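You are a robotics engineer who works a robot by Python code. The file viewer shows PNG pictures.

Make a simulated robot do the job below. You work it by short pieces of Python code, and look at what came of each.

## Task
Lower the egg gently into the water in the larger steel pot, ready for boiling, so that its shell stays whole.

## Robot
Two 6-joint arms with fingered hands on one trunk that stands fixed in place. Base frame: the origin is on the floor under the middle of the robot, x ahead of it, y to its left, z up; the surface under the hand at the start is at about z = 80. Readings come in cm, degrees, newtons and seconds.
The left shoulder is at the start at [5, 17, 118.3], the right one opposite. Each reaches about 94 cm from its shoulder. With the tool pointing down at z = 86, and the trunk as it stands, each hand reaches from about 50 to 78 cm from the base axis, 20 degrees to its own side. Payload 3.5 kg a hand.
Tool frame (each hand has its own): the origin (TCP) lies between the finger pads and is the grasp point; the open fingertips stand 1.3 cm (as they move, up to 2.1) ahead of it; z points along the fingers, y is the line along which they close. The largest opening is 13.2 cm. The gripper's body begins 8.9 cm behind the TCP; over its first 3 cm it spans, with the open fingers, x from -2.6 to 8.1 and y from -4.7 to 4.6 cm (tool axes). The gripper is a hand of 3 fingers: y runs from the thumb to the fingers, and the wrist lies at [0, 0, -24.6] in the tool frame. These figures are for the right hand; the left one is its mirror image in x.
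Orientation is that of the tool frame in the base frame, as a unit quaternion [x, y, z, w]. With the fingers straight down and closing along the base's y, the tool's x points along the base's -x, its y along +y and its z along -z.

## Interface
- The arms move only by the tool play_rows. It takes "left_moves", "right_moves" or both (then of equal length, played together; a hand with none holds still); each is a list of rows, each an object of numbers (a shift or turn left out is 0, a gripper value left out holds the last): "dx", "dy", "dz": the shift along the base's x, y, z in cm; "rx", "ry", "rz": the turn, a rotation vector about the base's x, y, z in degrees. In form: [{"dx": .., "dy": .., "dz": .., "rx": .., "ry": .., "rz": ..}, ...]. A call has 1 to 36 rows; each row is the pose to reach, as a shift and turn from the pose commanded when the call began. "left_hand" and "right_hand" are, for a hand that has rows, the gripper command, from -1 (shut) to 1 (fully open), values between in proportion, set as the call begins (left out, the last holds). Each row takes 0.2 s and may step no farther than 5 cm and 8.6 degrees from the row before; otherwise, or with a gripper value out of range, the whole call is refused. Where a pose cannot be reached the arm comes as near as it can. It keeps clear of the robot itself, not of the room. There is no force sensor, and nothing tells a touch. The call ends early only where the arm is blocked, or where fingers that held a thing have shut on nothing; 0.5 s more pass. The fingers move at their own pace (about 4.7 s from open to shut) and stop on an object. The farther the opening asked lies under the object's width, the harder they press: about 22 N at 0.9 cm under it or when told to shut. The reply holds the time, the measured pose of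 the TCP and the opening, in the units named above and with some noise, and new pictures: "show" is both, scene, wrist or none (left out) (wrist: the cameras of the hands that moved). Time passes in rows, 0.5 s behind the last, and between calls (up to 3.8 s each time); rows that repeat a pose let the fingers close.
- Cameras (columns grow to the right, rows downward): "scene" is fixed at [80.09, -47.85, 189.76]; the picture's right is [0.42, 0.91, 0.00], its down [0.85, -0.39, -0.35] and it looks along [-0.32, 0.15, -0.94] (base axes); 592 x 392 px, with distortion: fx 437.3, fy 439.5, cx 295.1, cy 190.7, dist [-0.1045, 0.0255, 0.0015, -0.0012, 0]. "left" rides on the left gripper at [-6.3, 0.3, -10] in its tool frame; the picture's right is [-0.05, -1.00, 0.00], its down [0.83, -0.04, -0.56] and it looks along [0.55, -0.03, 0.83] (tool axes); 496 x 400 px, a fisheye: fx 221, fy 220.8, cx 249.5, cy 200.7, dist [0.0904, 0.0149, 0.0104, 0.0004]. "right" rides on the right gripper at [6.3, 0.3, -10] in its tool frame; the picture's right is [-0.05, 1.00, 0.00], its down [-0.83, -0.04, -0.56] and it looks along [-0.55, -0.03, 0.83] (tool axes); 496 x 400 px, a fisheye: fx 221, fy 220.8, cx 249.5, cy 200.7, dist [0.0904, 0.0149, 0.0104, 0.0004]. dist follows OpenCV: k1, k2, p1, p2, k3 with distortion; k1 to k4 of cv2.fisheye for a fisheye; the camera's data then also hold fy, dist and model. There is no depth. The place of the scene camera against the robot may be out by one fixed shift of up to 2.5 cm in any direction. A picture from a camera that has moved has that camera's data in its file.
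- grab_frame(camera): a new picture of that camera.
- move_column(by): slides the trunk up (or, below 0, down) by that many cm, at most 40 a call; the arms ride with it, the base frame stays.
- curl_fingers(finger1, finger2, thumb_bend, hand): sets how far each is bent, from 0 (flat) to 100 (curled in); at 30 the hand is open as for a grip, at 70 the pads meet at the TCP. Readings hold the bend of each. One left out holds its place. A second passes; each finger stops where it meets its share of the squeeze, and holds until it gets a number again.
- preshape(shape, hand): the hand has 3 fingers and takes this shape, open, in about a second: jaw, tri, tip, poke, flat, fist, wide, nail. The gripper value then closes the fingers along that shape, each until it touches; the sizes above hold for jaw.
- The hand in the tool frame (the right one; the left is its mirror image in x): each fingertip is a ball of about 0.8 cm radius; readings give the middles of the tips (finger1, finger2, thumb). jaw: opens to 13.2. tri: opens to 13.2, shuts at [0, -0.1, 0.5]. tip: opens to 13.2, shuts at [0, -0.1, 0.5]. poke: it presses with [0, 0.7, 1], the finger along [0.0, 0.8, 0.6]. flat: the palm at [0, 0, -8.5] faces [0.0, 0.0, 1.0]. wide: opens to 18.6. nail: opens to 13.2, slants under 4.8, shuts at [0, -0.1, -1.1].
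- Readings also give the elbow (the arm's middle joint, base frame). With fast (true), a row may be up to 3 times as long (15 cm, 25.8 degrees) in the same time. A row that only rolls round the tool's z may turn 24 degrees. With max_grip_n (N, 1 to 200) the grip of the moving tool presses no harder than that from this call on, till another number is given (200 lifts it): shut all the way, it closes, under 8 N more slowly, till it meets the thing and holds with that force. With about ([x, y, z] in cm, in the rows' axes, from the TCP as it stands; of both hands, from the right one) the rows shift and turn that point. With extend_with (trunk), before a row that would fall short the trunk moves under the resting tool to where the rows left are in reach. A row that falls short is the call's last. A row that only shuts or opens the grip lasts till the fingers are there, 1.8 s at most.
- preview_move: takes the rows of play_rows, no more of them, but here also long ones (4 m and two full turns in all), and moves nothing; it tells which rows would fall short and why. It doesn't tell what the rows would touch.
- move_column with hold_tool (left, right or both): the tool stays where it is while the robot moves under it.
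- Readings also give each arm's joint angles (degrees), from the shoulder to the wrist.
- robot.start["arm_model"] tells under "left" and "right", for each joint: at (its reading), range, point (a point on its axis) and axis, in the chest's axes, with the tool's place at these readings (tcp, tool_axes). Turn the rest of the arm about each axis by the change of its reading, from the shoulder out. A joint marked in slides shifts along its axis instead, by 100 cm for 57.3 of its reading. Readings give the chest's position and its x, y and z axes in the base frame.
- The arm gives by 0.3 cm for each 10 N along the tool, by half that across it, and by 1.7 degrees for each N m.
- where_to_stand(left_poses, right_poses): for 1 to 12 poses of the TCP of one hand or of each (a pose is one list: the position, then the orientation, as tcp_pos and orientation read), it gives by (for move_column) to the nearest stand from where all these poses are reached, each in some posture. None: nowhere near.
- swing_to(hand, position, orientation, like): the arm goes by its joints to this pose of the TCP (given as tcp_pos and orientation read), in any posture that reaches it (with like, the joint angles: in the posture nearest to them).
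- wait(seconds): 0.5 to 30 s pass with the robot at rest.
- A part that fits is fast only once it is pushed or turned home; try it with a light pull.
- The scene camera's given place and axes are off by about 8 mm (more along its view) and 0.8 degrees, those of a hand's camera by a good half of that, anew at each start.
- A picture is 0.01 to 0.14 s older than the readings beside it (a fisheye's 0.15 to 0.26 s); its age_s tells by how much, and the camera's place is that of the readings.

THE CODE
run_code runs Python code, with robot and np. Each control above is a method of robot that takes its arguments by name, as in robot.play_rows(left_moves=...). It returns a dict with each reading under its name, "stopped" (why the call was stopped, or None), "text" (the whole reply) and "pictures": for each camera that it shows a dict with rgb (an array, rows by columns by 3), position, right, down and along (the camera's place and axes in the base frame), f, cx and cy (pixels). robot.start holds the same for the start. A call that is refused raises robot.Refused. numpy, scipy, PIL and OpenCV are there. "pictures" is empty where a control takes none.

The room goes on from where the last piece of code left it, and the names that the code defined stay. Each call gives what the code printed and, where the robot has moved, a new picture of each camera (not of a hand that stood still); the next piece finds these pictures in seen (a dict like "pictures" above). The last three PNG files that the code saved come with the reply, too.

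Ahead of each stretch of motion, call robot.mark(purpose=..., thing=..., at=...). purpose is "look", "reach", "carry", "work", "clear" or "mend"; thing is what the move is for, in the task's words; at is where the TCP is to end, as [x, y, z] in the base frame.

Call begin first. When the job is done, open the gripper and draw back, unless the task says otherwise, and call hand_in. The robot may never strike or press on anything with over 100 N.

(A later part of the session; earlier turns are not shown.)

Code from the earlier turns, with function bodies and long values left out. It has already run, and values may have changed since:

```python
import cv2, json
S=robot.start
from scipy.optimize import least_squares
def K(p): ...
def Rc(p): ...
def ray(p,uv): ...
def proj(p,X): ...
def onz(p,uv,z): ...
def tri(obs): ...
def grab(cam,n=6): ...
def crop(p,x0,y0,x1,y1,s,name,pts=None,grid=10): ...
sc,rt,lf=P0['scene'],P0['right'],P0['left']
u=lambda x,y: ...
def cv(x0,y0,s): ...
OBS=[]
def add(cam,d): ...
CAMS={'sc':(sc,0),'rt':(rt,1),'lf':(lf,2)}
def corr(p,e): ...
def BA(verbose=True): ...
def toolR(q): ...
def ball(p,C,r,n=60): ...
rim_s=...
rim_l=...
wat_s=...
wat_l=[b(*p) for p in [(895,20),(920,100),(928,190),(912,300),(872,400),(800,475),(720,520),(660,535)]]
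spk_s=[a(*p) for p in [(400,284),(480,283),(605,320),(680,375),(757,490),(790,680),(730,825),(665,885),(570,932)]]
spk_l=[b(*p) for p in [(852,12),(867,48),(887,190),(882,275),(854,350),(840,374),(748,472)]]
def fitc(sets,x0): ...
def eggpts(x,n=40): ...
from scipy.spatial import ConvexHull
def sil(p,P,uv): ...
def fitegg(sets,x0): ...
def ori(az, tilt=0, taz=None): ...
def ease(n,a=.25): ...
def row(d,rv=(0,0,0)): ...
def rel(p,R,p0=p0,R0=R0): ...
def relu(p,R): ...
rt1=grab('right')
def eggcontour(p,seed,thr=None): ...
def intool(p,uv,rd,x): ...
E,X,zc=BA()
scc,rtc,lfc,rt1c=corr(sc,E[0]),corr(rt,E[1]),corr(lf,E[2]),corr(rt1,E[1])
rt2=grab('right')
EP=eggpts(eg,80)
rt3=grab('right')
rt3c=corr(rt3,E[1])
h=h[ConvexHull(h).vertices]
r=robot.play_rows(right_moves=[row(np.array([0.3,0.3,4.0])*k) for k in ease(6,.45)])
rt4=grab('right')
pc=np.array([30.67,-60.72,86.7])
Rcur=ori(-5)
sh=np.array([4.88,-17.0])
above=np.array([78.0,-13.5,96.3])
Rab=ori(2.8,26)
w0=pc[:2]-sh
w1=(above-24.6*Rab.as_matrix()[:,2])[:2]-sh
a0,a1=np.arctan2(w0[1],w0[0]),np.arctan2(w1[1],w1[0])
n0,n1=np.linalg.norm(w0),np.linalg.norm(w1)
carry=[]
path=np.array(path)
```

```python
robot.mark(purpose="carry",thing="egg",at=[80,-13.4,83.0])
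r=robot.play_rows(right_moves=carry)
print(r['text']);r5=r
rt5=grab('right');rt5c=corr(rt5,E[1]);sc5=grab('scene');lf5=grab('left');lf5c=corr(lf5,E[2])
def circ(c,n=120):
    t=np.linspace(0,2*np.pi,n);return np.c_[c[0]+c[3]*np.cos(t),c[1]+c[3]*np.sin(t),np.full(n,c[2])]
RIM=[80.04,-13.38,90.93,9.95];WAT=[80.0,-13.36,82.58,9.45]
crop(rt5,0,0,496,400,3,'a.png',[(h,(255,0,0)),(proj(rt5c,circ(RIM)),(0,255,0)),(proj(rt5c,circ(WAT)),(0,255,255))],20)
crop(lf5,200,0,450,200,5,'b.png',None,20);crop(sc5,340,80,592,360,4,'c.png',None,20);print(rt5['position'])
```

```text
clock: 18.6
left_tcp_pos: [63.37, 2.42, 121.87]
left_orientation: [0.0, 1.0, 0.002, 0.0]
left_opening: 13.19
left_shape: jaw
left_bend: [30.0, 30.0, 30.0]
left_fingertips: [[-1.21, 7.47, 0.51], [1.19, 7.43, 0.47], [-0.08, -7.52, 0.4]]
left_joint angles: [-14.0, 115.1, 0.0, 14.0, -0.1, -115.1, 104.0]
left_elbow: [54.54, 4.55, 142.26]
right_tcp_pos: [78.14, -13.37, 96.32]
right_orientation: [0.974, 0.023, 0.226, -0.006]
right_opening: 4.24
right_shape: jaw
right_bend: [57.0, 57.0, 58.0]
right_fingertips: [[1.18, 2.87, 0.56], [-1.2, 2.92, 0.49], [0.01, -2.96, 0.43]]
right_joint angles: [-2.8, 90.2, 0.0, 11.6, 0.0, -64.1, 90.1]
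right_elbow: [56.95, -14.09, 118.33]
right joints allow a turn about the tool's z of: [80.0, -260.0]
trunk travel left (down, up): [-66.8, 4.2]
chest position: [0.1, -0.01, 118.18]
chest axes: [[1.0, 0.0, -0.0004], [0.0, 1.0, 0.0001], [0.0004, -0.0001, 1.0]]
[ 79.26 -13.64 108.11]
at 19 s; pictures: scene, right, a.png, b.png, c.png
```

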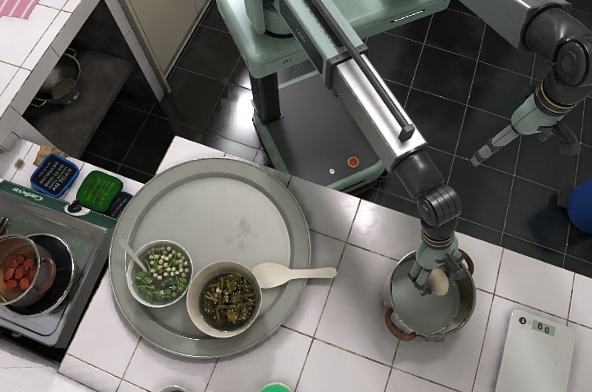

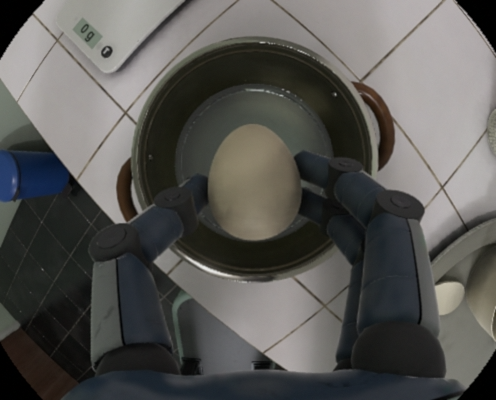

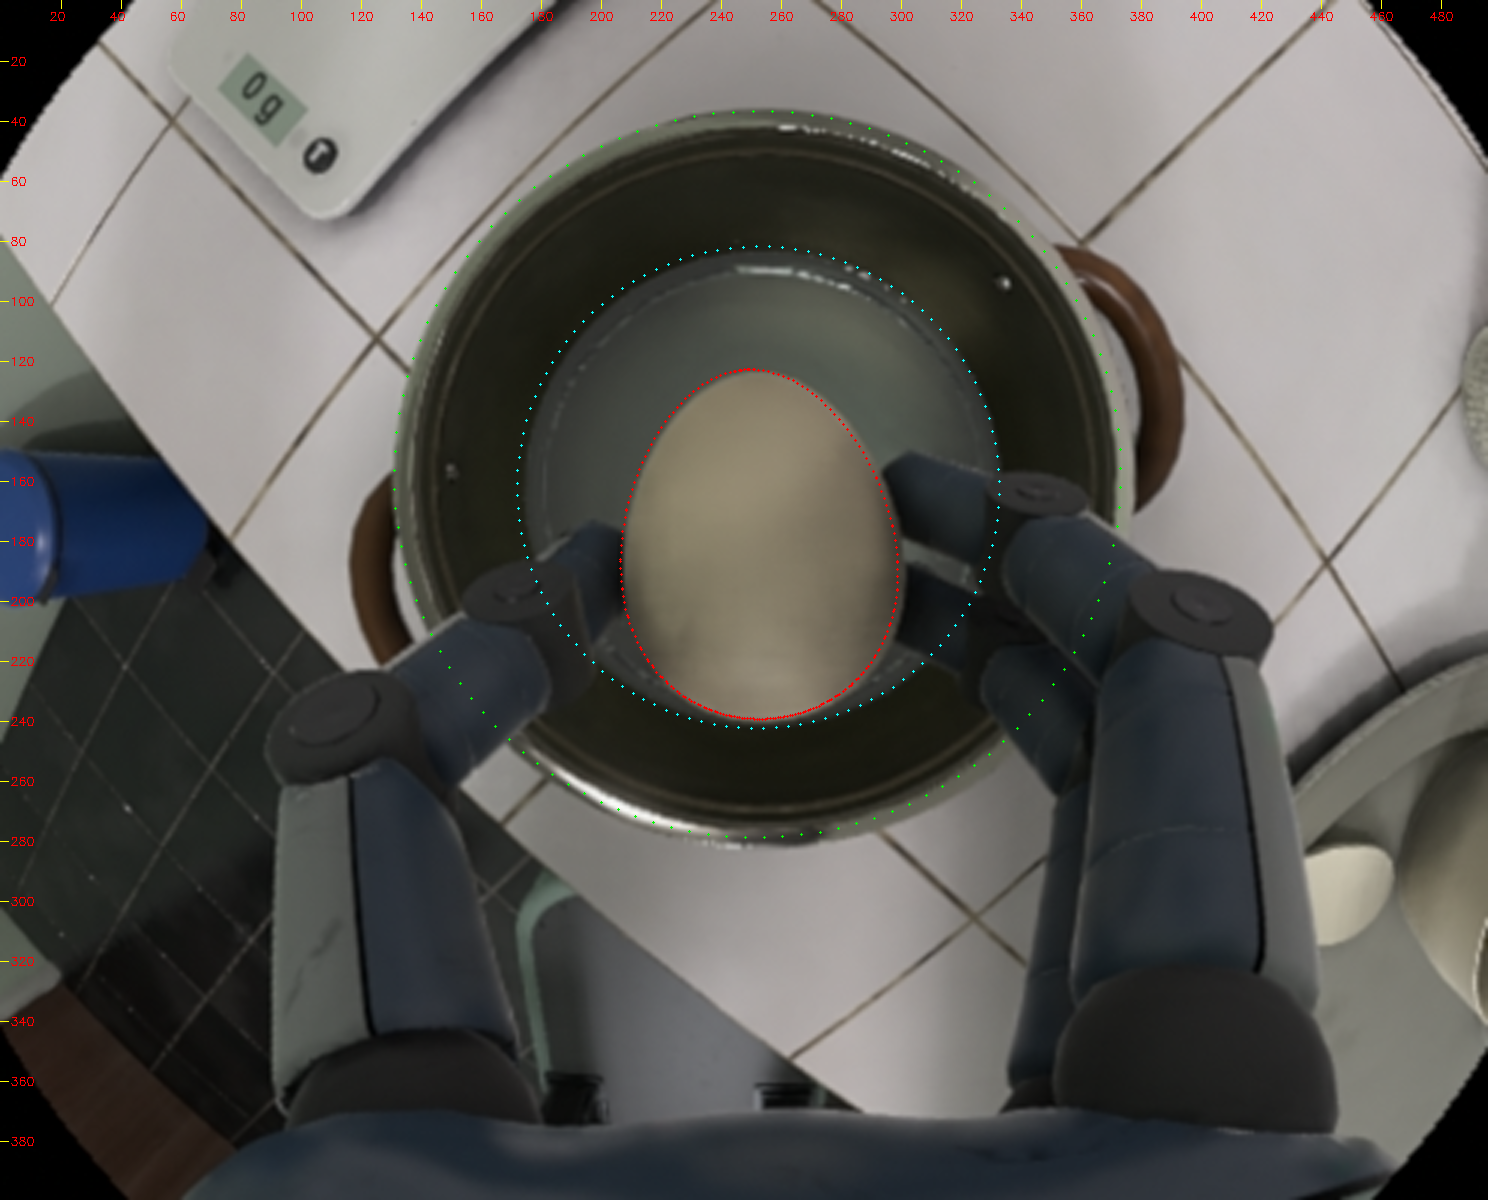

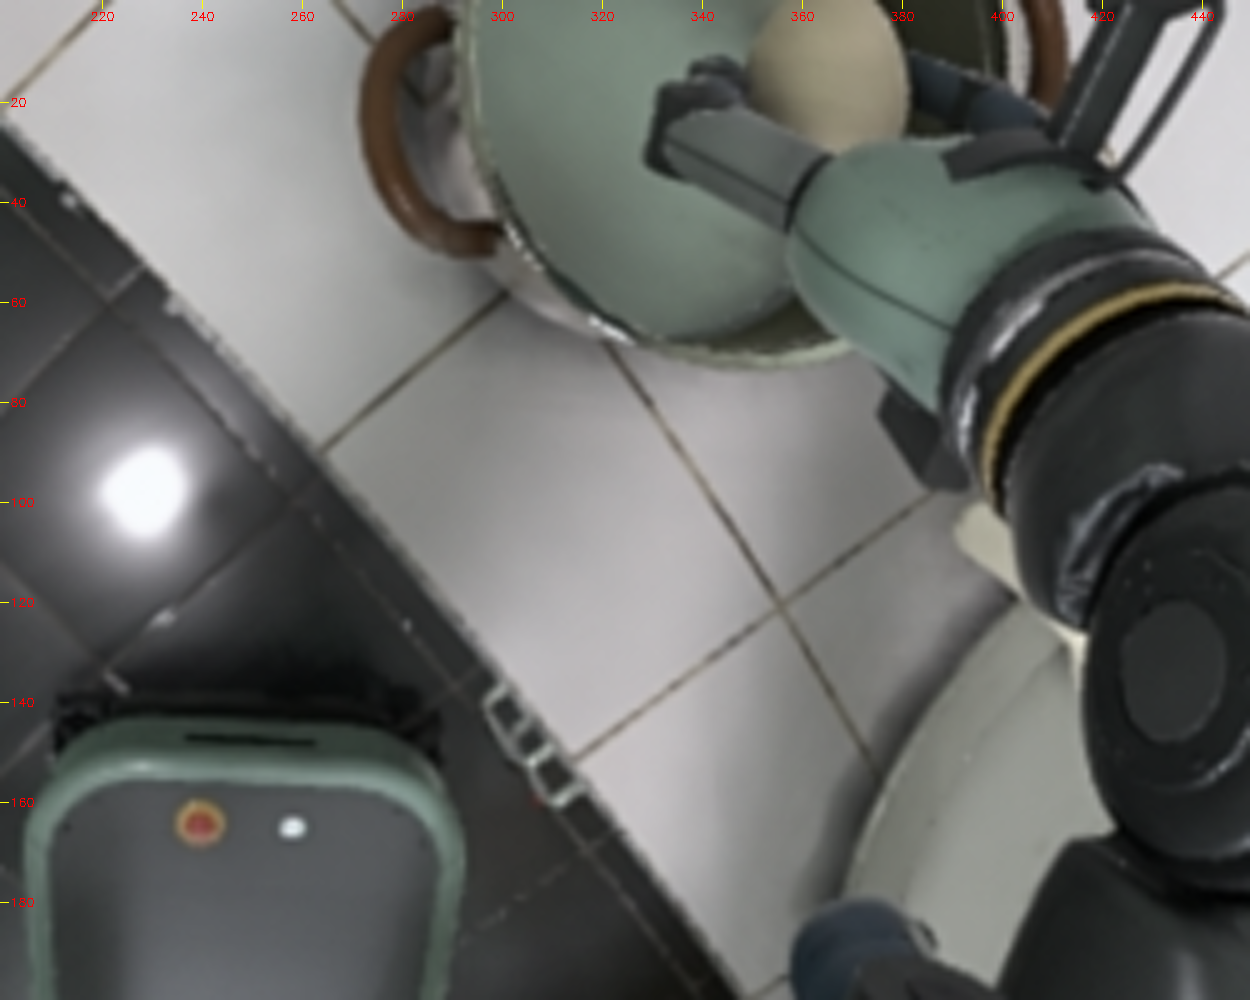

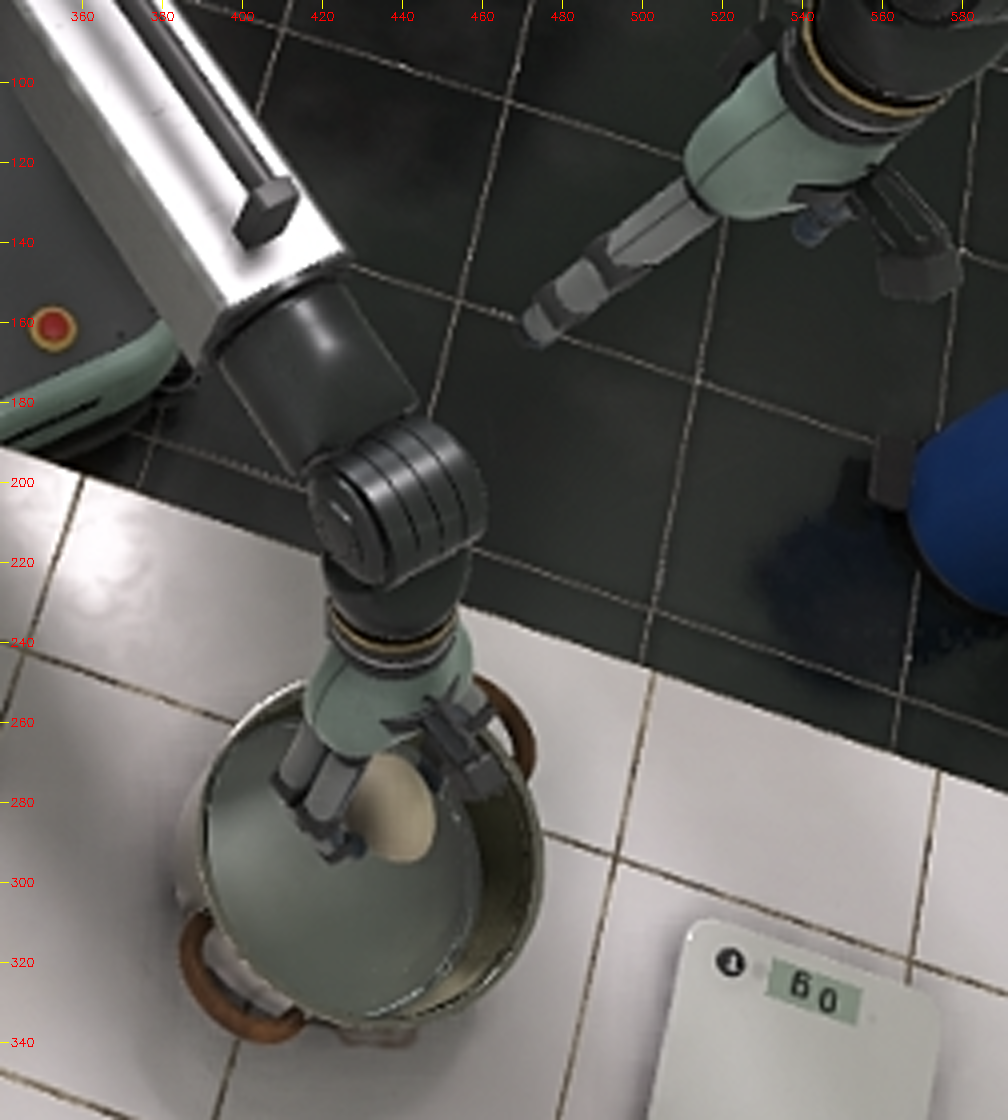

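```python
def tray(p,uv,rd):
    R=toolR(rd['right_orientation']);return (p['position']-rd['right_tcp_pos'])@R,ray(p,uv)[0]@R
a=cv(30,80,8);b=cv(200,0,5)
for q in [(218,215),(275,198),(365,340),(310,360),(245,295)]:
    o,d=tray(scc,a(*q),S);print('sc',q,[(o+d*(z-o[2])/d[2]).round(1).tolist() for z in (-11,-13,-15,-17)])
for q in [(878,412),(890,385),(930,488),(968,490)]:
    o,d=tray(lf5c,b(*q),r5);print('lf',q,[(o+d*(y-o[1])/d[1]).round(1).tolist() for y in (-.7,0,.7)])
def handpts(rd,P): return np.array(rd['right_tcp_pos'])+np.array(P)@toolR(rd['right_orientation']).T
G=[([[x,0,z] for z in np.arange(-20,-8,1.)],col) for x,col in [(-3,(255,0,0)),(-4,(0,255,0)),(-5,(0,255,255)),(-6,(255,255,0))]]
crop(sc,20,70,110,140,12,'a.png',[(proj(scc,handpts(S,P)),col) for P,col in G])
crop(lf5,340,40,440,130,12,'b.png',[(proj(lf5c,handpts(r5,P)),col) for P,col in G])
q=dict(rt5);q['rgb']=np.clip(rt5['rgb']*2.2,0,255).astype(np.uint8);crop(q,120,25,390,295,5,'c.png',None,20)
```

```text
sc (218, 215) [[-0.6, -1.5, -11.0], [-2.2, -0.8, -13.0], [-3.9, -0.1, -15.0], [-5.6, 0.6, -17.0]]
sc (275, 198) [[-0.7, -0.2, -11.0], [-2.4, 0.5, -13.0], [-4.1, 1.1, -15.0], [-5.8, 1.7, -17.0]]
sc (365, 340) [[-5.1, 0.8, -11.0], [-6.6, 1.4, -13.0], [-8.2, 2.0, -15.0], [-9.7, 2.6, -17.0]]
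sc (310, 360) [[-5.0, -0.4, -11.0], [-6.6, 0.3, -13.0], [-8.1, 0.9, -15.0], [-9.7, 1.5, -17.0]]
sc (245, 295) [[-2.8, -1.3, -11.0], [-4.4, -0.7, -13.0], [-6.0, -0.0, -15.0], [-7.7, 0.7, -17.0]]
lf (878, 412) [[-4.6, -0.7, -10.1], [-5.2, 0.0, -9.1], [-5.8, 0.7, -8.0]]
lf (890, 385) [[-3.8, -0.7, -10.2], [-4.4, 0.0, -9.1], [-4.9, 0.7, -8.0]]
lf (930, 488) [[-4.6, -0.7, -13.6], [-5.2, 0.0, -12.6], [-5.7, 0.7, -11.7]]
lf (968, 490) [[-3.7, -0.7, -14.9], [-4.2, 0.0, -14.0], [-4.8, 0.7, -13.1]]
at 19 s; pictures: a.png, b.png, c.png
```

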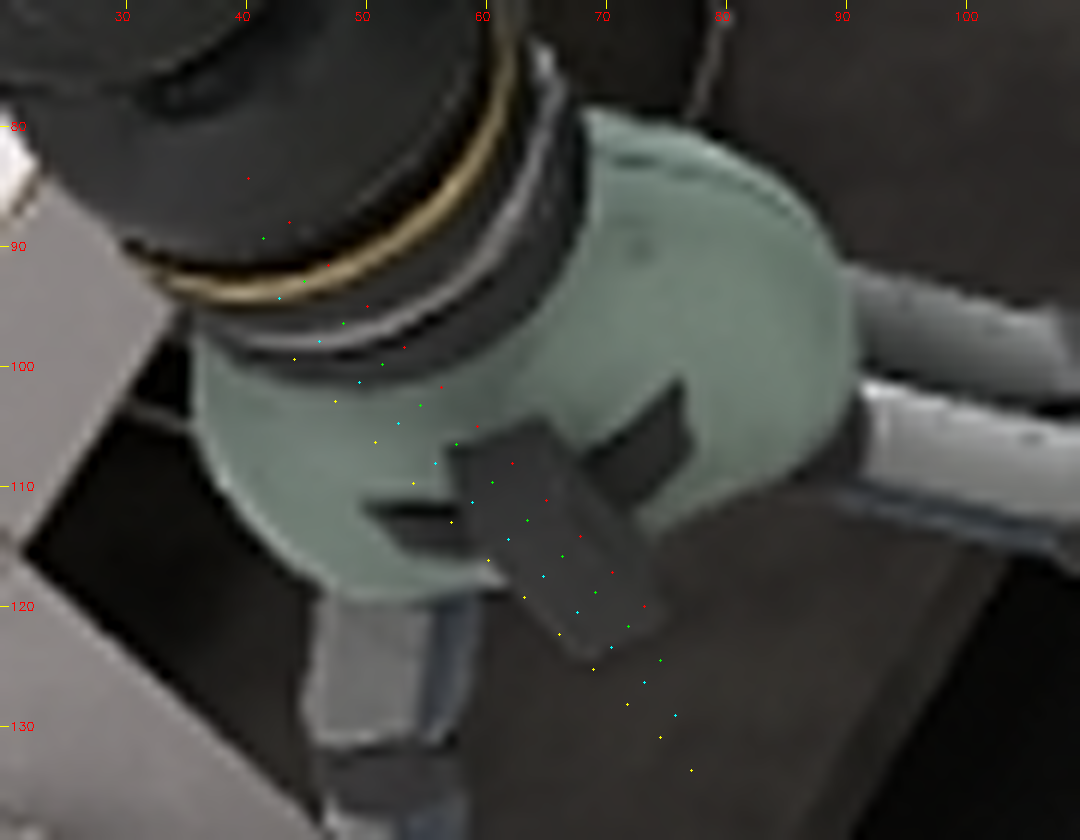

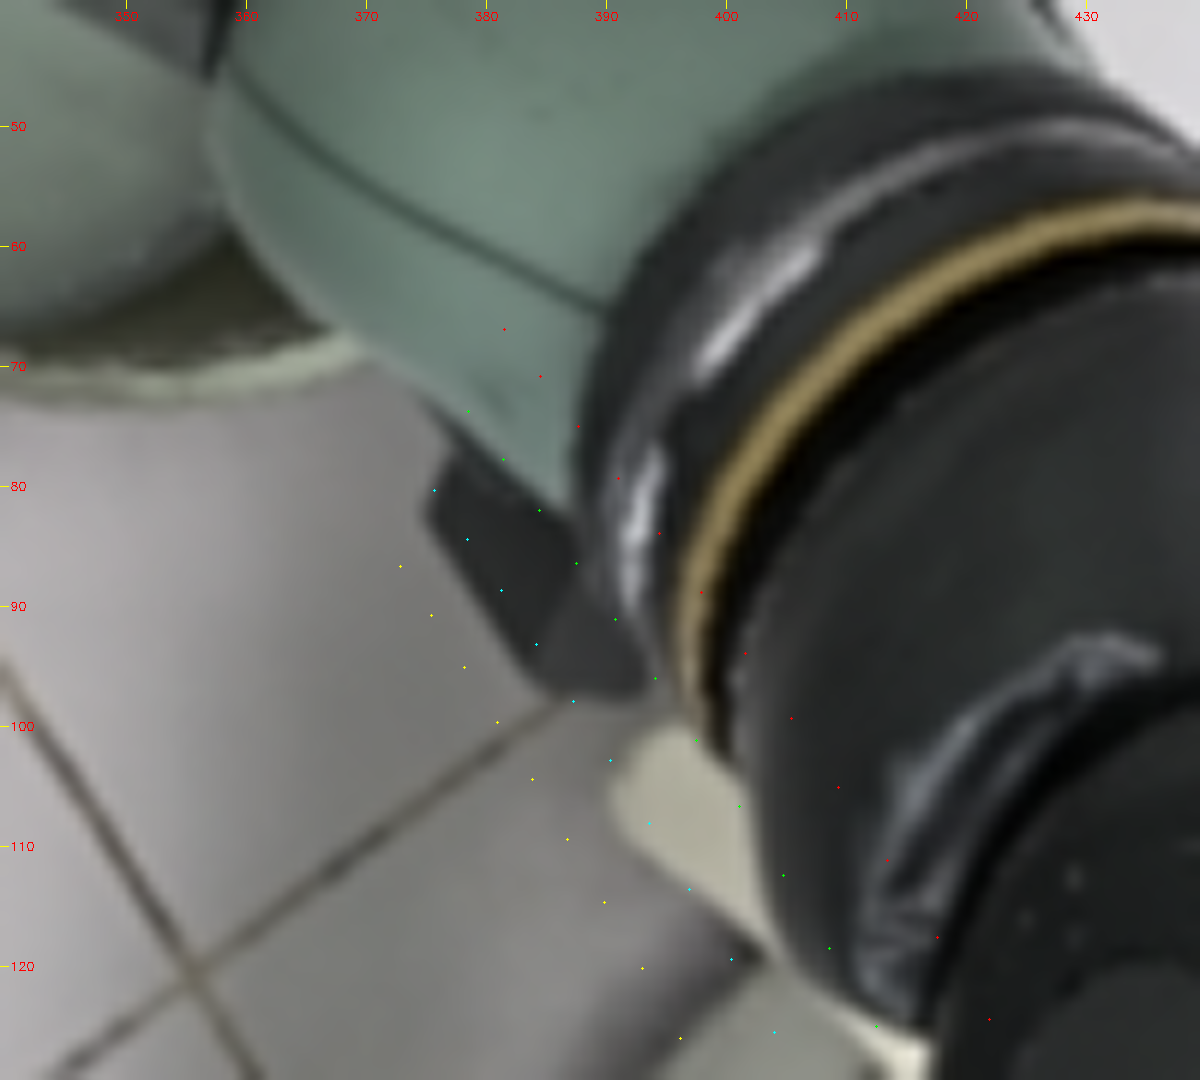

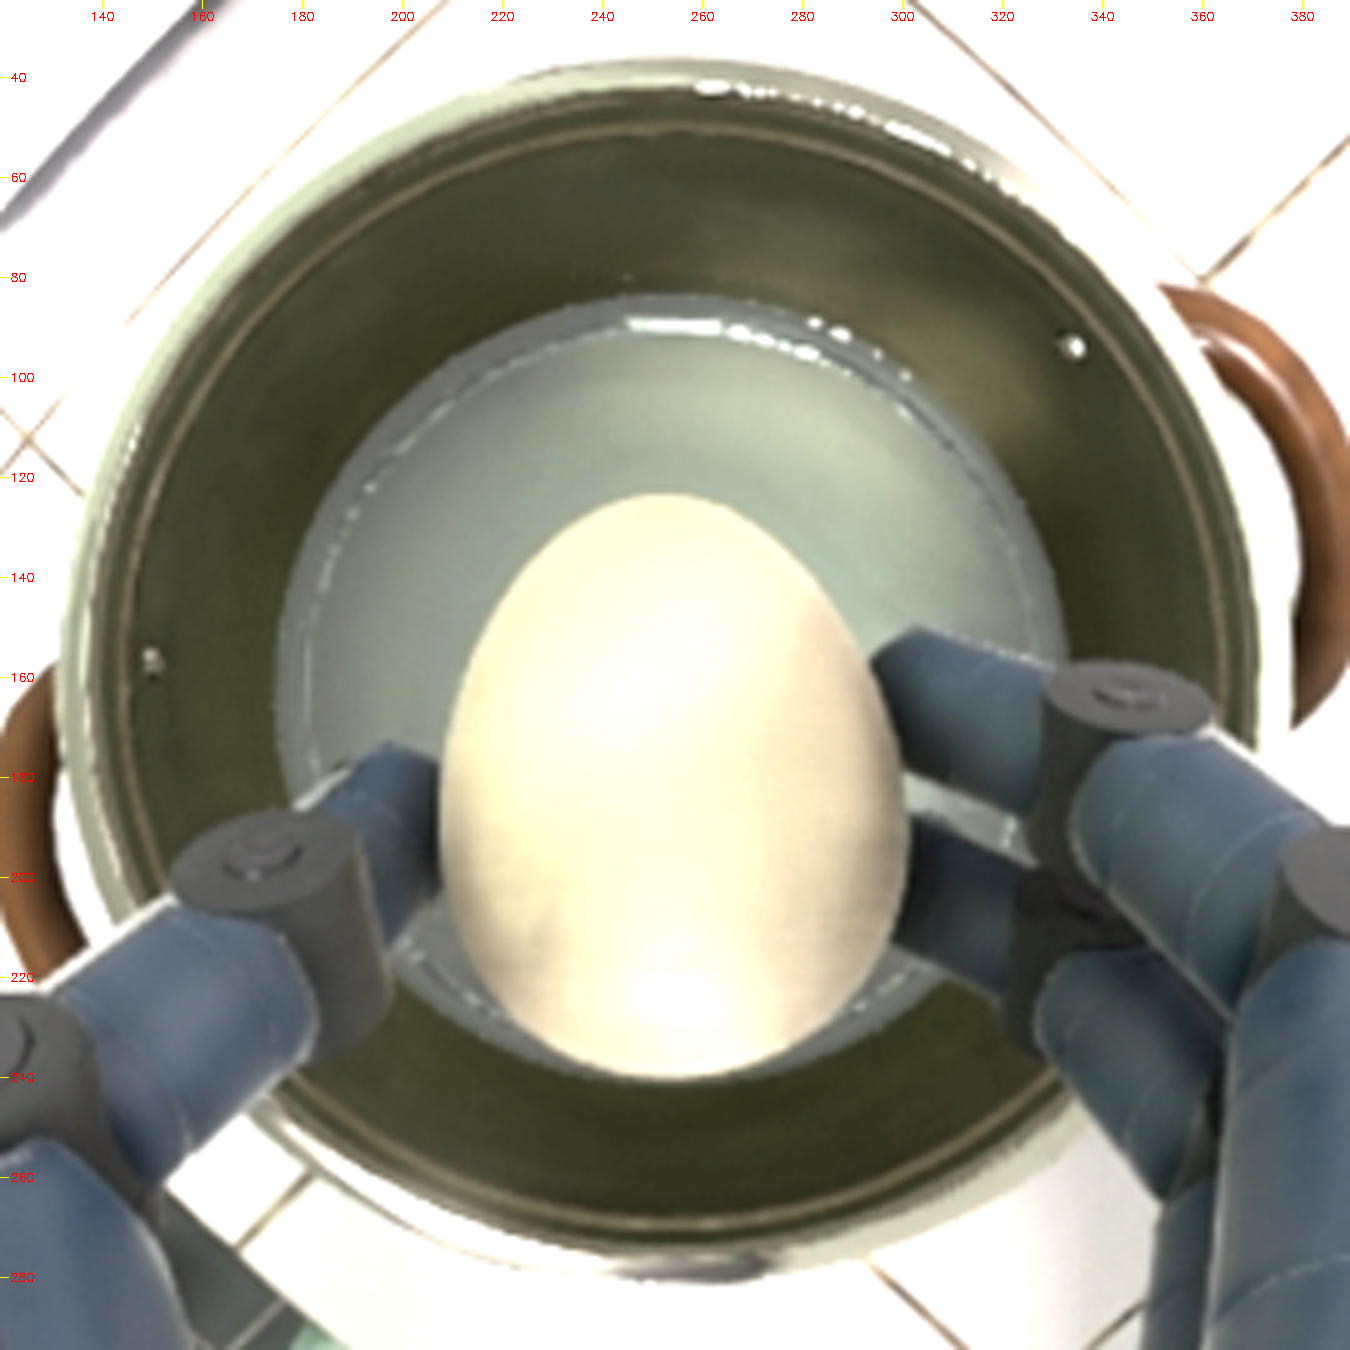

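```python
CAMS['rt5']=(rt5,1)
add('rt5',dict(T31=u(976,917),T32=u(1328,563),E3=u(790,1058),E5=u(230,540),T51=u(378,340)))
add('sc',dict(T51=u(1481,882)))
E,X,zc=BA(False);print(E.round(2),zc,X['stain'],X['egg'])
scc,rtc,lfc,rt1c,rt2c,rt5c=corr(sc,E[0]),corr(rt,E[1]),corr(lf,E[2]),corr(rt1,E[1]),corr(rt2,E[1]),corr(rt5,E[1])
for k in ['T31','T32','E3','E5','T51']: print(k,[ (proj(rt5c,X[k])[0]-uv).round(1) for cn,kk,uv in OBS if cn=='rt5' and kk==k])
d=cv(120,25,5)
rim5=[d(*p) for p in [(680,72),(480,103),(300,200),(160,370),(85,560),(75,740),(120,900),(300,1130),(480,1235),(680,1265),(860,1238),(1040,1140),(1277,680),(1255,500),(1170,325),(1040,187),(860,100)]]
wat5=[d(*p) for p in [(680,293),(540,315),(420,380),(330,480),(285,600),(277,720),(420,990),(520,1050),(680,1082),(820,1054),(920,998),(1068,640),(1035,515),(950,400),(830,325)]]
spk5=[d(*p) for p in [(675,326),(740,332),(805,353),(903,413),(1013,828),(860,1004),(477,1000),(415,957),(308,680),(325,580),(370,487),(410,441),(500,370),(570,341)]]
print('rim',fitc([(scc,rim_s),(lfc,rim_l),(rt5c,rim5)],[78,-12,90,10]))
print('water',fitc([(scc,wat_s),(lfc,wat_l),(rt5c,wat5)],[78,-12,84,10]))
print('spark',fitc([(scc,spk_s),(lfc,spk_l),(rt5c,spk5)],[78,-12,84,10]))
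pc=np.array([78.05,-13.42,96.3]);Rcur=ori(2.8,26)
for x,t in [(80,16),(80,18),(80,20),(80,22),(80,24),(81,20),(81,22),(81,24),(81,26),(82,24),(82,26),(82,28)]:
    print(x,t,robot.preview_move(right_moves=[rel([x,-13.4,92],ori(2.8,t),pc,Rcur),rel([x,-13.4,82.7],ori(2.8,t),pc,Rcur)])['text'].split('\n')[0])
```

```text
[[ 0.3  -1.78 -1.28  0.06  0.33 -0.23]
 [ 0.02  0.17  0.17  0.16  0.09 -0.37]
 [-0.09  0.13 -0.09  0.39 -0.08 -0.28]] 79.74024527841571 [ 47.86281337 -44.91832675  79.96126474] [ 30.6298767  -60.98727769  82.36000491]
T31 [array([-0.2,  0.1])]
T32 [array([-0.2, -0.2])]
E3 [array([-0.3,  0.2])]
E5 [array([ 0.1, -0.4])]
T51 [array([-0.1, -0.2])]
rim (array([ 80.01, -13.53,  90.8 ,   9.95]), np.float64(0.095))
water (array([ 79.97, -13.52,  82.39,   9.45]), np.float64(0.109))
spark (array([ 79.98, -13.5 ,  80.87,   9.15]), np.float64(0.083))
80 16 every row is in reach
80 18 every row is in reach
80 20 every row is in reach
80 22 every row is in reach
80 24 every row is in reach
81 20 every row is in reach
81 22 every row is in reach
81 24 every row is in reach
81 26 every row is in reach
82 24 every row is in reach
82 26 every row is in reach
82 28 every row is in reach
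at 19 s; pictures: scene
```

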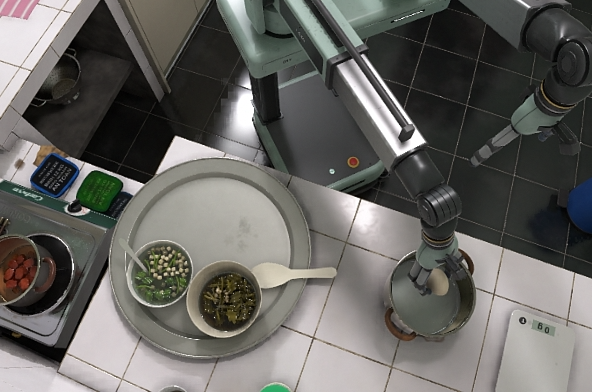

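```python
pc=np.array([78.0,-13.42,96.33]);tgt=np.array([80.3,-13.5,83.85])
down=[]
ks=ease(18,.45)
for k in ks:
    kk=1-(1-k)**2
    p=pc+(tgt-pc)*[kk,kk,k];down.append(rel(p,ori(2.8,26-7*kk),pc,Rcur))
pv=robot.preview_move(right_moves=down)['text'];print(pv)
if pv.startswith('every'):
    robot.mark(purpose="carry",thing="egg",at=[80.3,-13.5,83.1])
    r=robot.play_rows(right_moves=down);print(r['text']);r6=r
    rt6=grab('right',10);rt6c=corr(rt6,E[1]);sc6=grab('scene');lf6=grab('left');lf6c=corr(lf6,E[2])
    crop(rt6,0,0,496,400,3,'a.png',[(h,(255,0,0))],20)
    crop(lf6,260,0,430,130,7,'b.png',None,20);crop(sc6,360,210,500,355,7,'c.png',None,20);print(rt6['position'])
```

```text
every row is in reach
right fingertips at the last pose, as now bent (base frame): [[81.8, -16.3, 83.8], [79.5, -16.4, 83.0], [80.3, -10.5, 83.5]]
clock: 22.6
left_tcp_pos: [63.37, 2.42, 121.87]
left_orientation: [0.0, 1.0, 0.002, 0.0]
left_opening: 13.19
left_shape: jaw
left_bend: [30.0, 30.0, 30.0]
left_fingertips: [[-1.21, 7.47, 0.51], [1.19, 7.43, 0.47], [-0.08, -7.52, 0.4]]
left_joint angles: [-14.0, 115.1, 0.0, 14.0, -0.1, -115.1, 104.0]
left_elbow: [54.54, 4.55, 142.26]
right_tcp_pos: [80.25, -13.38, 83.96]
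right_orientation: [0.986, 0.024, 0.168, -0.004]
right_opening: 4.24
right_shape: jaw
right_bend: [57.0, 57.0, 58.0]
right_fingertips: [[1.18, 2.87, 0.56], [-1.2, 2.92, 0.49], [0.01, -2.96, 0.43]]
right_joint angles: [-2.7, 80.6, 0.0, 15.0, 0.0, -61.3, 89.9]
right_elbow: [62.49, -14.6, 108.76]
right joints allow a turn about the tool's z of: [80.0, -260.0]
trunk travel left (down, up): [-66.8, 4.2]
chest position: [0.11, -0.01, 118.18]
chest axes: [[1.0, 0.0, -0.0005], [0.0, 1.0, 0.0001], [0.0005, -0.0001, 1.0]]
[ 82.83 -13.65  95.36]
at 23 s; pictures: scene, right, a.png, b.png, c.png
```

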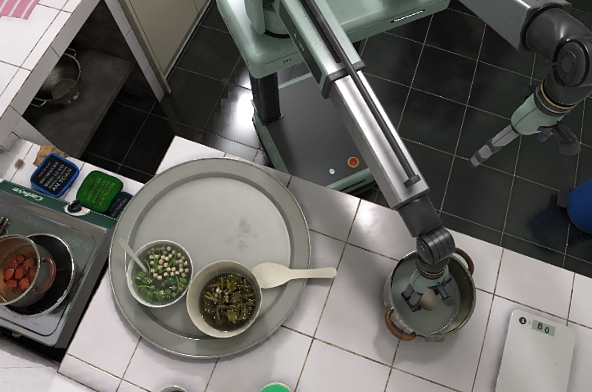

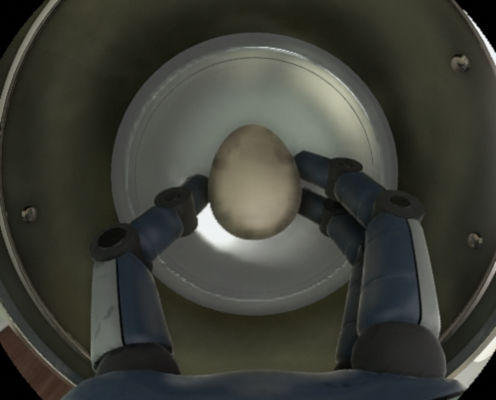

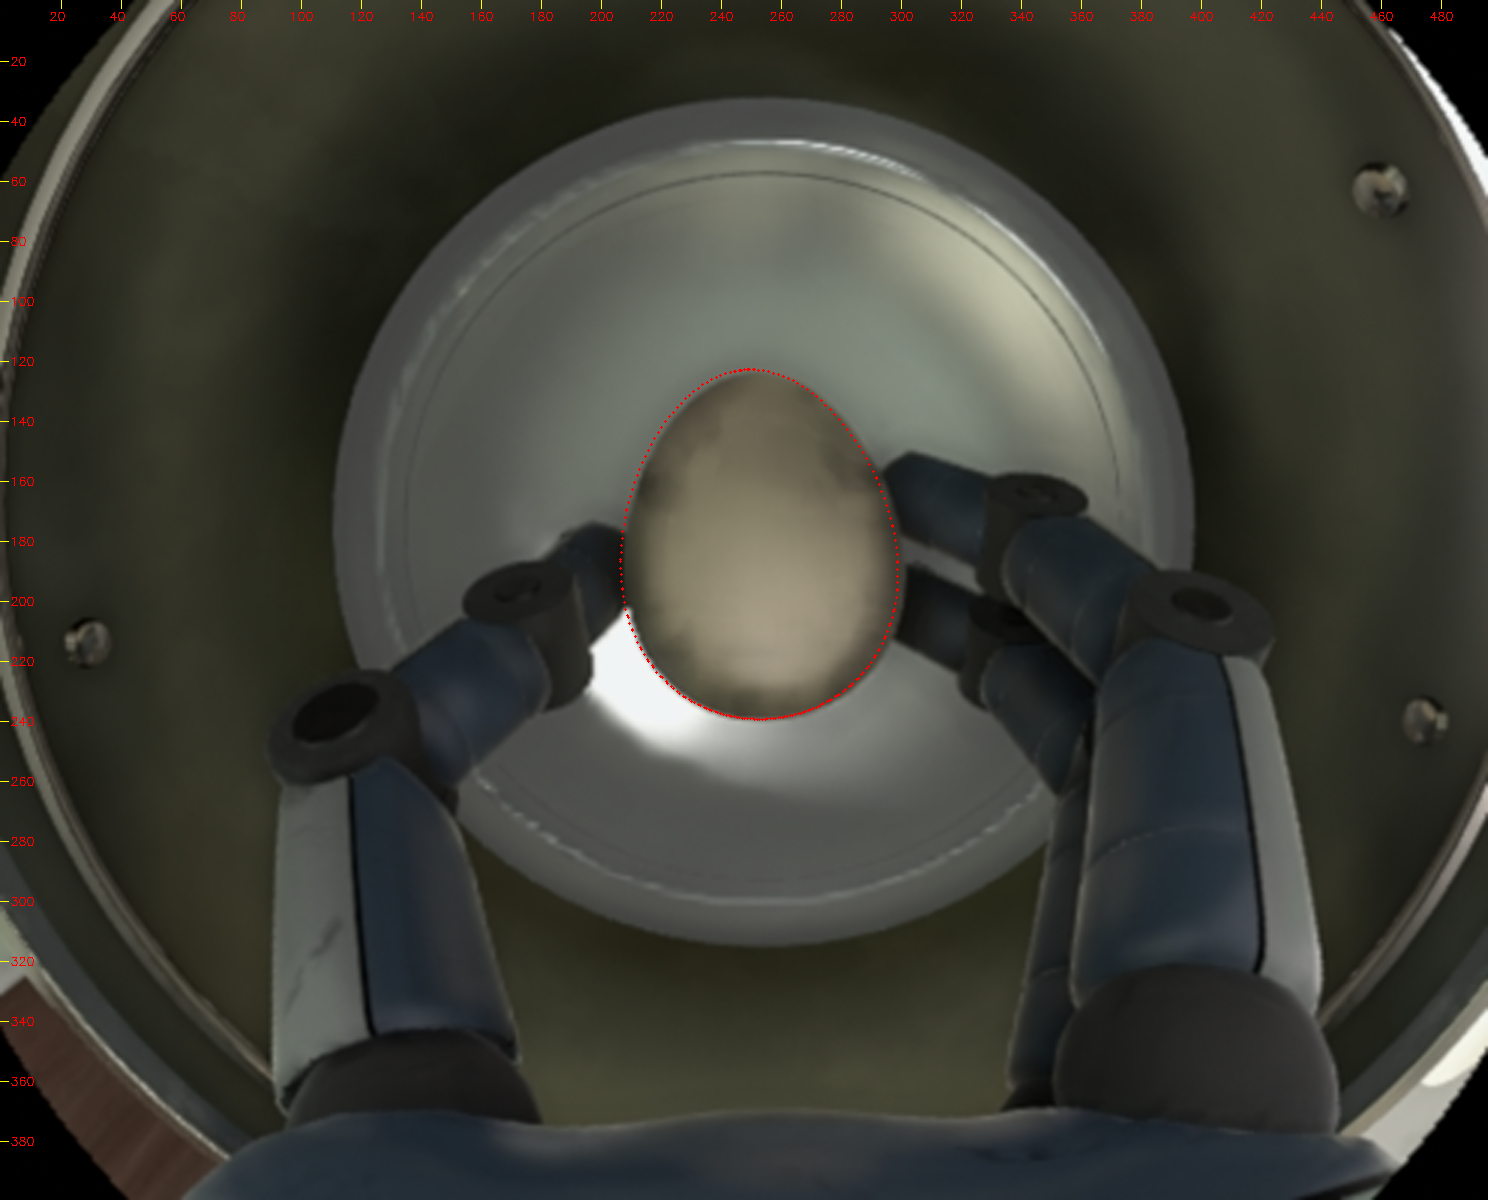

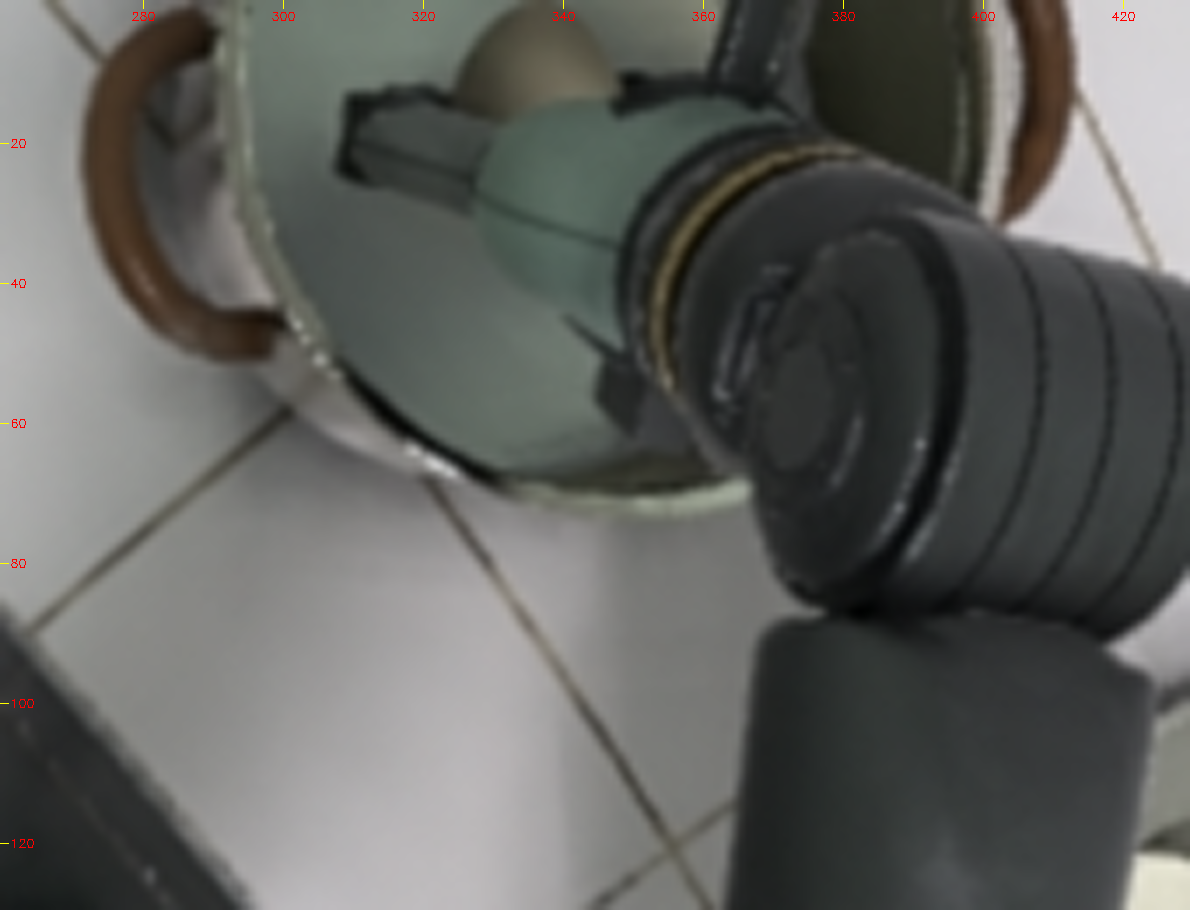

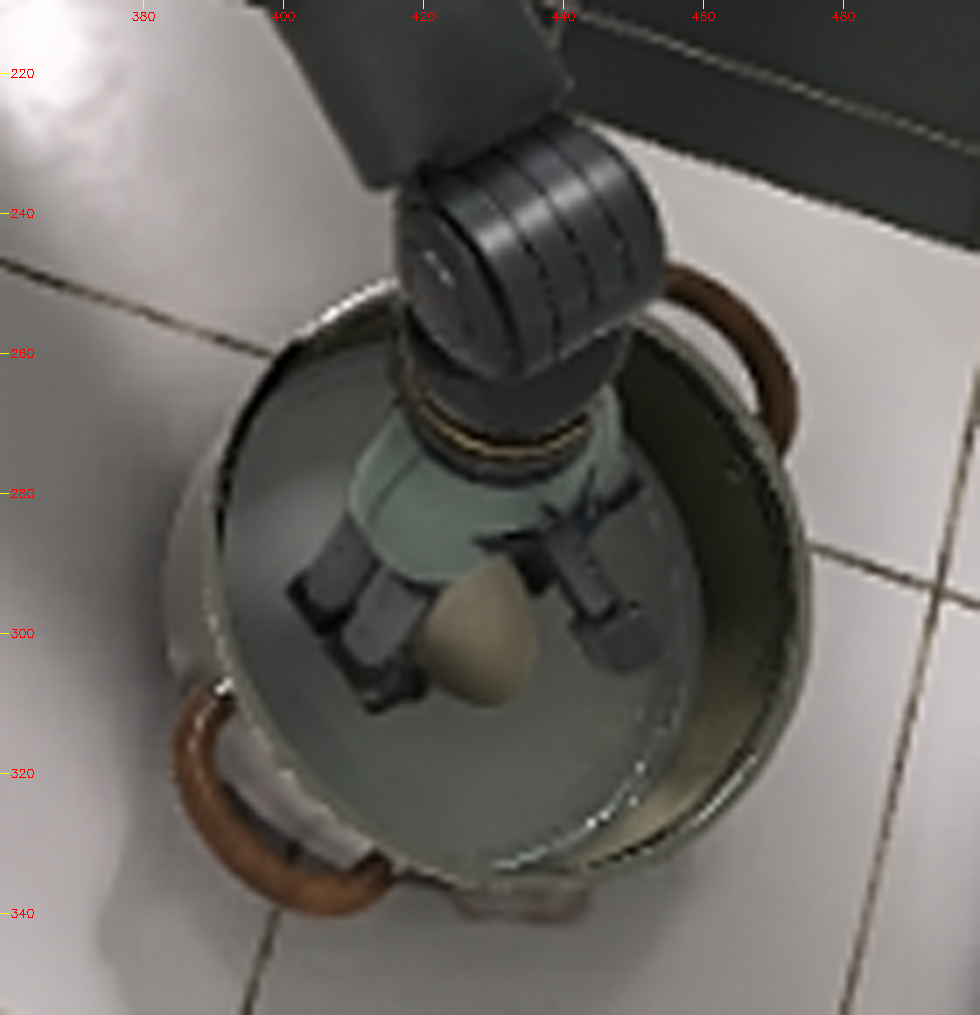

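```python
from scipy.ndimage import map_coordinates, gaussian_filter1d
def polar(p,z,c=(79.98,-13.5),rr=np.arange(7,11.5,.01),na=180):
    g=p['rgb'].astype(float).mean(2);A=np.linspace(0,2*np.pi,na,endpoint=False)
    P=np.stack([c[0]+np.outer(np.cos(A),rr),c[1]+np.outer(np.sin(A),rr),np.full((na,len(rr)),z)],-1)
    uv=proj(p,P.reshape(-1,3));return map_coordinates(g,[uv[:,1],uv[:,0]],order=3).reshape(na,-1),uv.reshape(na,-1,2),rr,A
def ring(p,z,r0,r1,mode,keep):
    I,uv,rr,A=polar(p,z);I=gaussian_filter1d(I,1,axis=0,mode='wrap')
    F={'edge':-gaussian_filter1d(I,6,axis=1,order=1),'dark':gaussian_filter1d(I,6,axis=1,order=2),'bright':-gaussian_filter1d(I,7,axis=1,order=2)}[mode]
    m=np.where((rr>r0)&(rr<r1))[0];j=m[F[:,m].argmax(1)];ok=keep(np.degrees(A))
    return uv[np.arange(len(A)),j][ok],rr[j][ok]
keep=lambda a:(a<80)|(a>298)|((a>142)&(a<218))
w6,x=ring(rt6c,82.39,9.1,9.8,'edge',keep);print(x.round(2))
s6,x=ring(rt6c,80.87,8.85,9.5,'bright',keep);print(x.round(2))
d6,x=ring(rt6c,80.87,8.0,8.7,'dark',keep);print(x.round(2))
def fitz(uv,z,p=rt6c):
    Q=onz(p,uv,z)[:,:2];s=least_squares(lambda x:np.linalg.norm(Q-x[:2],axis=1)-x[2],[80,-13.5,9],loss='cauchy',f_scale=.03);return s.x.round(3)
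print('water',fitc([(scc,wat_s),(lfc,wat_l),(rt5c,wat5),(rt6c,w6[::4])],[78,-12,84,10]),fitz(w6,82.39))
print('spark',fitc([(scc,spk_s),(lfc,spk_l),(rt5c,spk5),(rt6c,s6[::4])],[78,-12,84,10]),fitz(s6,80.87))
for z in (80,80.3,80.6,80.9): print(z,fitz(d6,z),fitz(s6,z))
```

```text
[9.2  9.2  9.19 9.19 9.19 9.19 9.18 9.18 9.17 9.17 9.16 9.16 9.16 9.16
 9.16 9.15 9.15 9.15 9.15 9.15 9.15 9.15 9.15 9.15 9.15 9.14 9.14 9.15
 9.15 9.15 9.15 9.16 9.17 9.17 9.16 9.16 9.17 9.17 9.17 9.17 9.4  9.41
 9.41 9.41 9.42 9.43 9.44 9.45 9.45 9.46 9.47 9.48 9.49 9.5  9.5  9.5
 9.51 9.51 9.52 9.53 9.53 9.53 9.54 9.54 9.54 9.54 9.55 9.56 9.57 9.57
 9.57 9.57 9.58 9.58 9.59 9.59 9.58 9.45 9.44 9.43 9.42 9.42 9.41 9.4
 9.4  9.39 9.38 9.38 9.37 9.35 9.34 9.33 9.32 9.31 9.3  9.3  9.29 9.28
 9.27 9.27 9.26 9.25 9.24 9.23 9.23 9.22 9.21]
[8.96 8.96 8.96 8.95 8.92 8.91 8.87 8.86 8.86 8.86 8.86 8.86 8.86 8.86
 8.86 8.86 8.86 8.86 8.86 8.86 8.86 8.86 8.86 8.86 8.86 8.86 8.86 8.86
 8.86 8.86 8.86 8.86 8.86 8.86 8.9  8.91 8.91 8.89 8.88 8.87 9.24 9.24
 9.23 9.24 9.27 9.3  9.32 9.31 9.31 9.31 9.32 9.37 9.38 9.37 9.37 9.37
 9.35 9.34 9.33 9.33 9.35 9.38 9.41 9.41 9.4  9.4  9.4  9.4  9.41 9.41
 9.42 9.42 9.43 9.44 9.43 9.43 9.43 9.1  9.11 9.11 9.11 9.1  9.09 9.08
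 9.07 9.07 9.06 9.05 9.04 9.03 9.02 9.02 9.01 8.86 8.93 8.97 8.99 9.01
 9.01 9.01 9.02 9.02 9.01 9.   8.99 8.98 8.96]
[8.26 8.25 8.25 8.24 8.24 8.23 8.23 8.23 8.23 8.22 8.22 8.21 8.21 8.21
 8.2  8.2  8.19 8.19 8.19 8.19 8.19 8.19 8.19 8.19 8.19 8.2  8.2  8.2
 8.2  8.21 8.21 8.21 8.21 8.22 8.22 8.22 8.22 8.23 8.23 8.23 8.46 8.47
 8.47 8.48 8.49 8.5  8.51 8.52 8.52 8.52 8.54 8.55 8.56 8.57 8.57 8.57
 8.59 8.62 8.62 8.62 8.62 8.62 8.61 8.61 8.61 8.61 8.62 8.62 8.62 8.62
 8.63 8.63 8.64 8.64 8.65 8.65 8.65 8.49 8.48 8.48 8.47 8.46 8.45 8.44
 8.43 8.43 8.42 8.41 8.4  8.4  8.39 8.38 8.37 8.37 8.36 8.35 8.34 8.33
 8.32 8.31 8.31 8.3  8.29 8.29 8.28 8.27 8.27]
water (array([ 79.88, -13.57,  82.3 ,   9.45]), np.float64(0.117)) [ 79.829 -13.668   9.369]
spark (array([ 79.86, -13.55,  80.96,   9.11]), np.float64(0.12)) [ 79.744 -13.659   9.137]
80 [ 79.648 -13.665   8.938] [ 79.569 -13.658   9.69 ]
80.3 [ 79.706 -13.665   8.762] [ 79.63  -13.659   9.499]
80.6 [ 79.765 -13.665   8.586] [ 79.69  -13.659   9.309]
80.9 [ 79.824 -13.666   8.41 ] [ 79.75  -13.659   9.118]
at 23 s; pictures: none, as the robot has not moved
```

```python
def eggedge(p):
    g=p['rgb'].astype(float).mean(2);A=np.radians(np.r_[np.arange(40,140,4),np.arange(205,310,4)]);rr=np.arange(35,70,.05)
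    c=np.array([254.,184.]);out=[]
    hh=h-c;ah=np.arctan2(hh[:,1],hh[:,0]);rh=np.linalg.norm(hh,axis=1)
    for t in A:
        I=map_coordinates(g,[c[1]+rr*np.sin(t),c[0]+rr*np.cos(t)],order=3);F=gaussian_filter1d(I,15,order=1)
        r0=np.interp(t,ah,rh,period=2*np.pi);m=np.where(abs(rr-r0)<5)[0];out.append(rr[m[F[m].argmax()]])
    return A,np.array(out)
def eggshift(p,q):
    A,x=eggedge(p);_,y=eggedge(q)
    return least_squares(lambda v:v[0]*np.cos(A)+v[1]*np.sin(A)+v[2]-(y-x),[0,0,0],loss='soft_l1',f_scale=.2).x.round(2)
def rivets(p,ref):
    out=[]
    for x,y in [(460,63),(29,214),(475,240)]:
        a0=ref['rgb'].mean(2).astype(np.uint8);a1=p['rgb'].mean(2).astype(np.uint8)
        T=cv2.resize(a0[y-11:y+12,x-11:x+12],None,fx=4,fy=4,interpolation=cv2.INTER_CUBIC);x0=max(0,x-28);y0=y-28
        W=cv2.resize(a1[y0:y+29,x0:x+29],None,fx=4,fy=4,interpolation=cv2.INTER_CUBIC)
        _,_,_,m=cv2.minMaxLoc(cv2.matchTemplate(W,T,cv2.TM_CCOEFF_NORMED));uv=np.array([x0+m[0]/4+11,y0+m[1]/4+11])
        rc=corr(ref,E[1]);dd=ray(rc,[x,y])[0];o=rc['position']
        t=least_squares(lambda t:np.linalg.norm((o+dd*t)[:2]-[79.81,-13.66])-9.4,[10]).x[0]
        out.append(((uv-[x,y]).round(2).tolist(),(proj(corr(p,E[1]),o+dd*t)[0]-[x,y]).round(2).tolist()))
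    return out
robot.mark(purpose="carry",thing="egg",at=[80.3,-13.5,83.2])
r=robot.play_rows(right_moves=[row([0,0,-z]) for z in (.18,.38,.55,.65)]);print(r['text']);r7=r
rt7=grab('right',10);print(rt7['position'],rt7['along'],rt6['along'],eggshift(rt6,rt7),rivets(rt7,rt6))
crop(rt7,100,100,420,300,5,'a.png',[(h,(255,0,0))],20)
```

```text
clock: 23.6
left_tcp_pos: [63.38, 2.42, 121.87]
left_orientation: [0.0, 1.0, 0.002, 0.0]
left_opening: 13.19
left_shape: jaw
left_bend: [30.0, 30.0, 30.0]
left_fingertips: [[-1.21, 7.47, 0.51], [1.19, 7.43, 0.47], [-0.08, -7.52, 0.4]]
left_joint angles: [-14.0, 115.1, 0.0, 14.0, -0.1, -115.1, 104.0]
left_elbow: [54.54, 4.55, 142.26]
right_tcp_pos: [80.3, -13.51, 83.23]
right_orientation: [0.986, 0.024, 0.168, -0.004]
right_opening: 4.24
right_shape: jaw
right_bend: [57.0, 57.0, 58.0]
right_fingertips: [[1.18, 2.87, 0.56], [-1.2, 2.92, 0.49], [0.01, -2.96, 0.43]]
right_joint angles: [-2.7, 80.2, 0.0, 15.1, 0.0, -60.9, 89.9]
right_elbow: [62.56, -14.27, 108.32]
right joints allow a turn about the tool's z of: [80.0, -260.0]
trunk travel left (down, up): [-66.8, 4.2]
chest position: [0.11, -0.01, 118.18]
chest axes: [[1.0, 0.0, -0.0005], [0.0, 1.0, 0.0001], [0.0005, -0.0001, 1.0]]
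[ 82.99 -13.76  94.71] [-0.2497  0.0163 -0.9682] [-0.2476  0.017  -0.9687] [ 0.    0.01 -0.01] [([12.75, -3.5], [13.4, -1.34]), ([-10.25, 4.5], [-13.96, 7.95]), ([9.0, 5.5], [9.48, 10.11])]
at 24 s; pictures: scene, right, a.png
```

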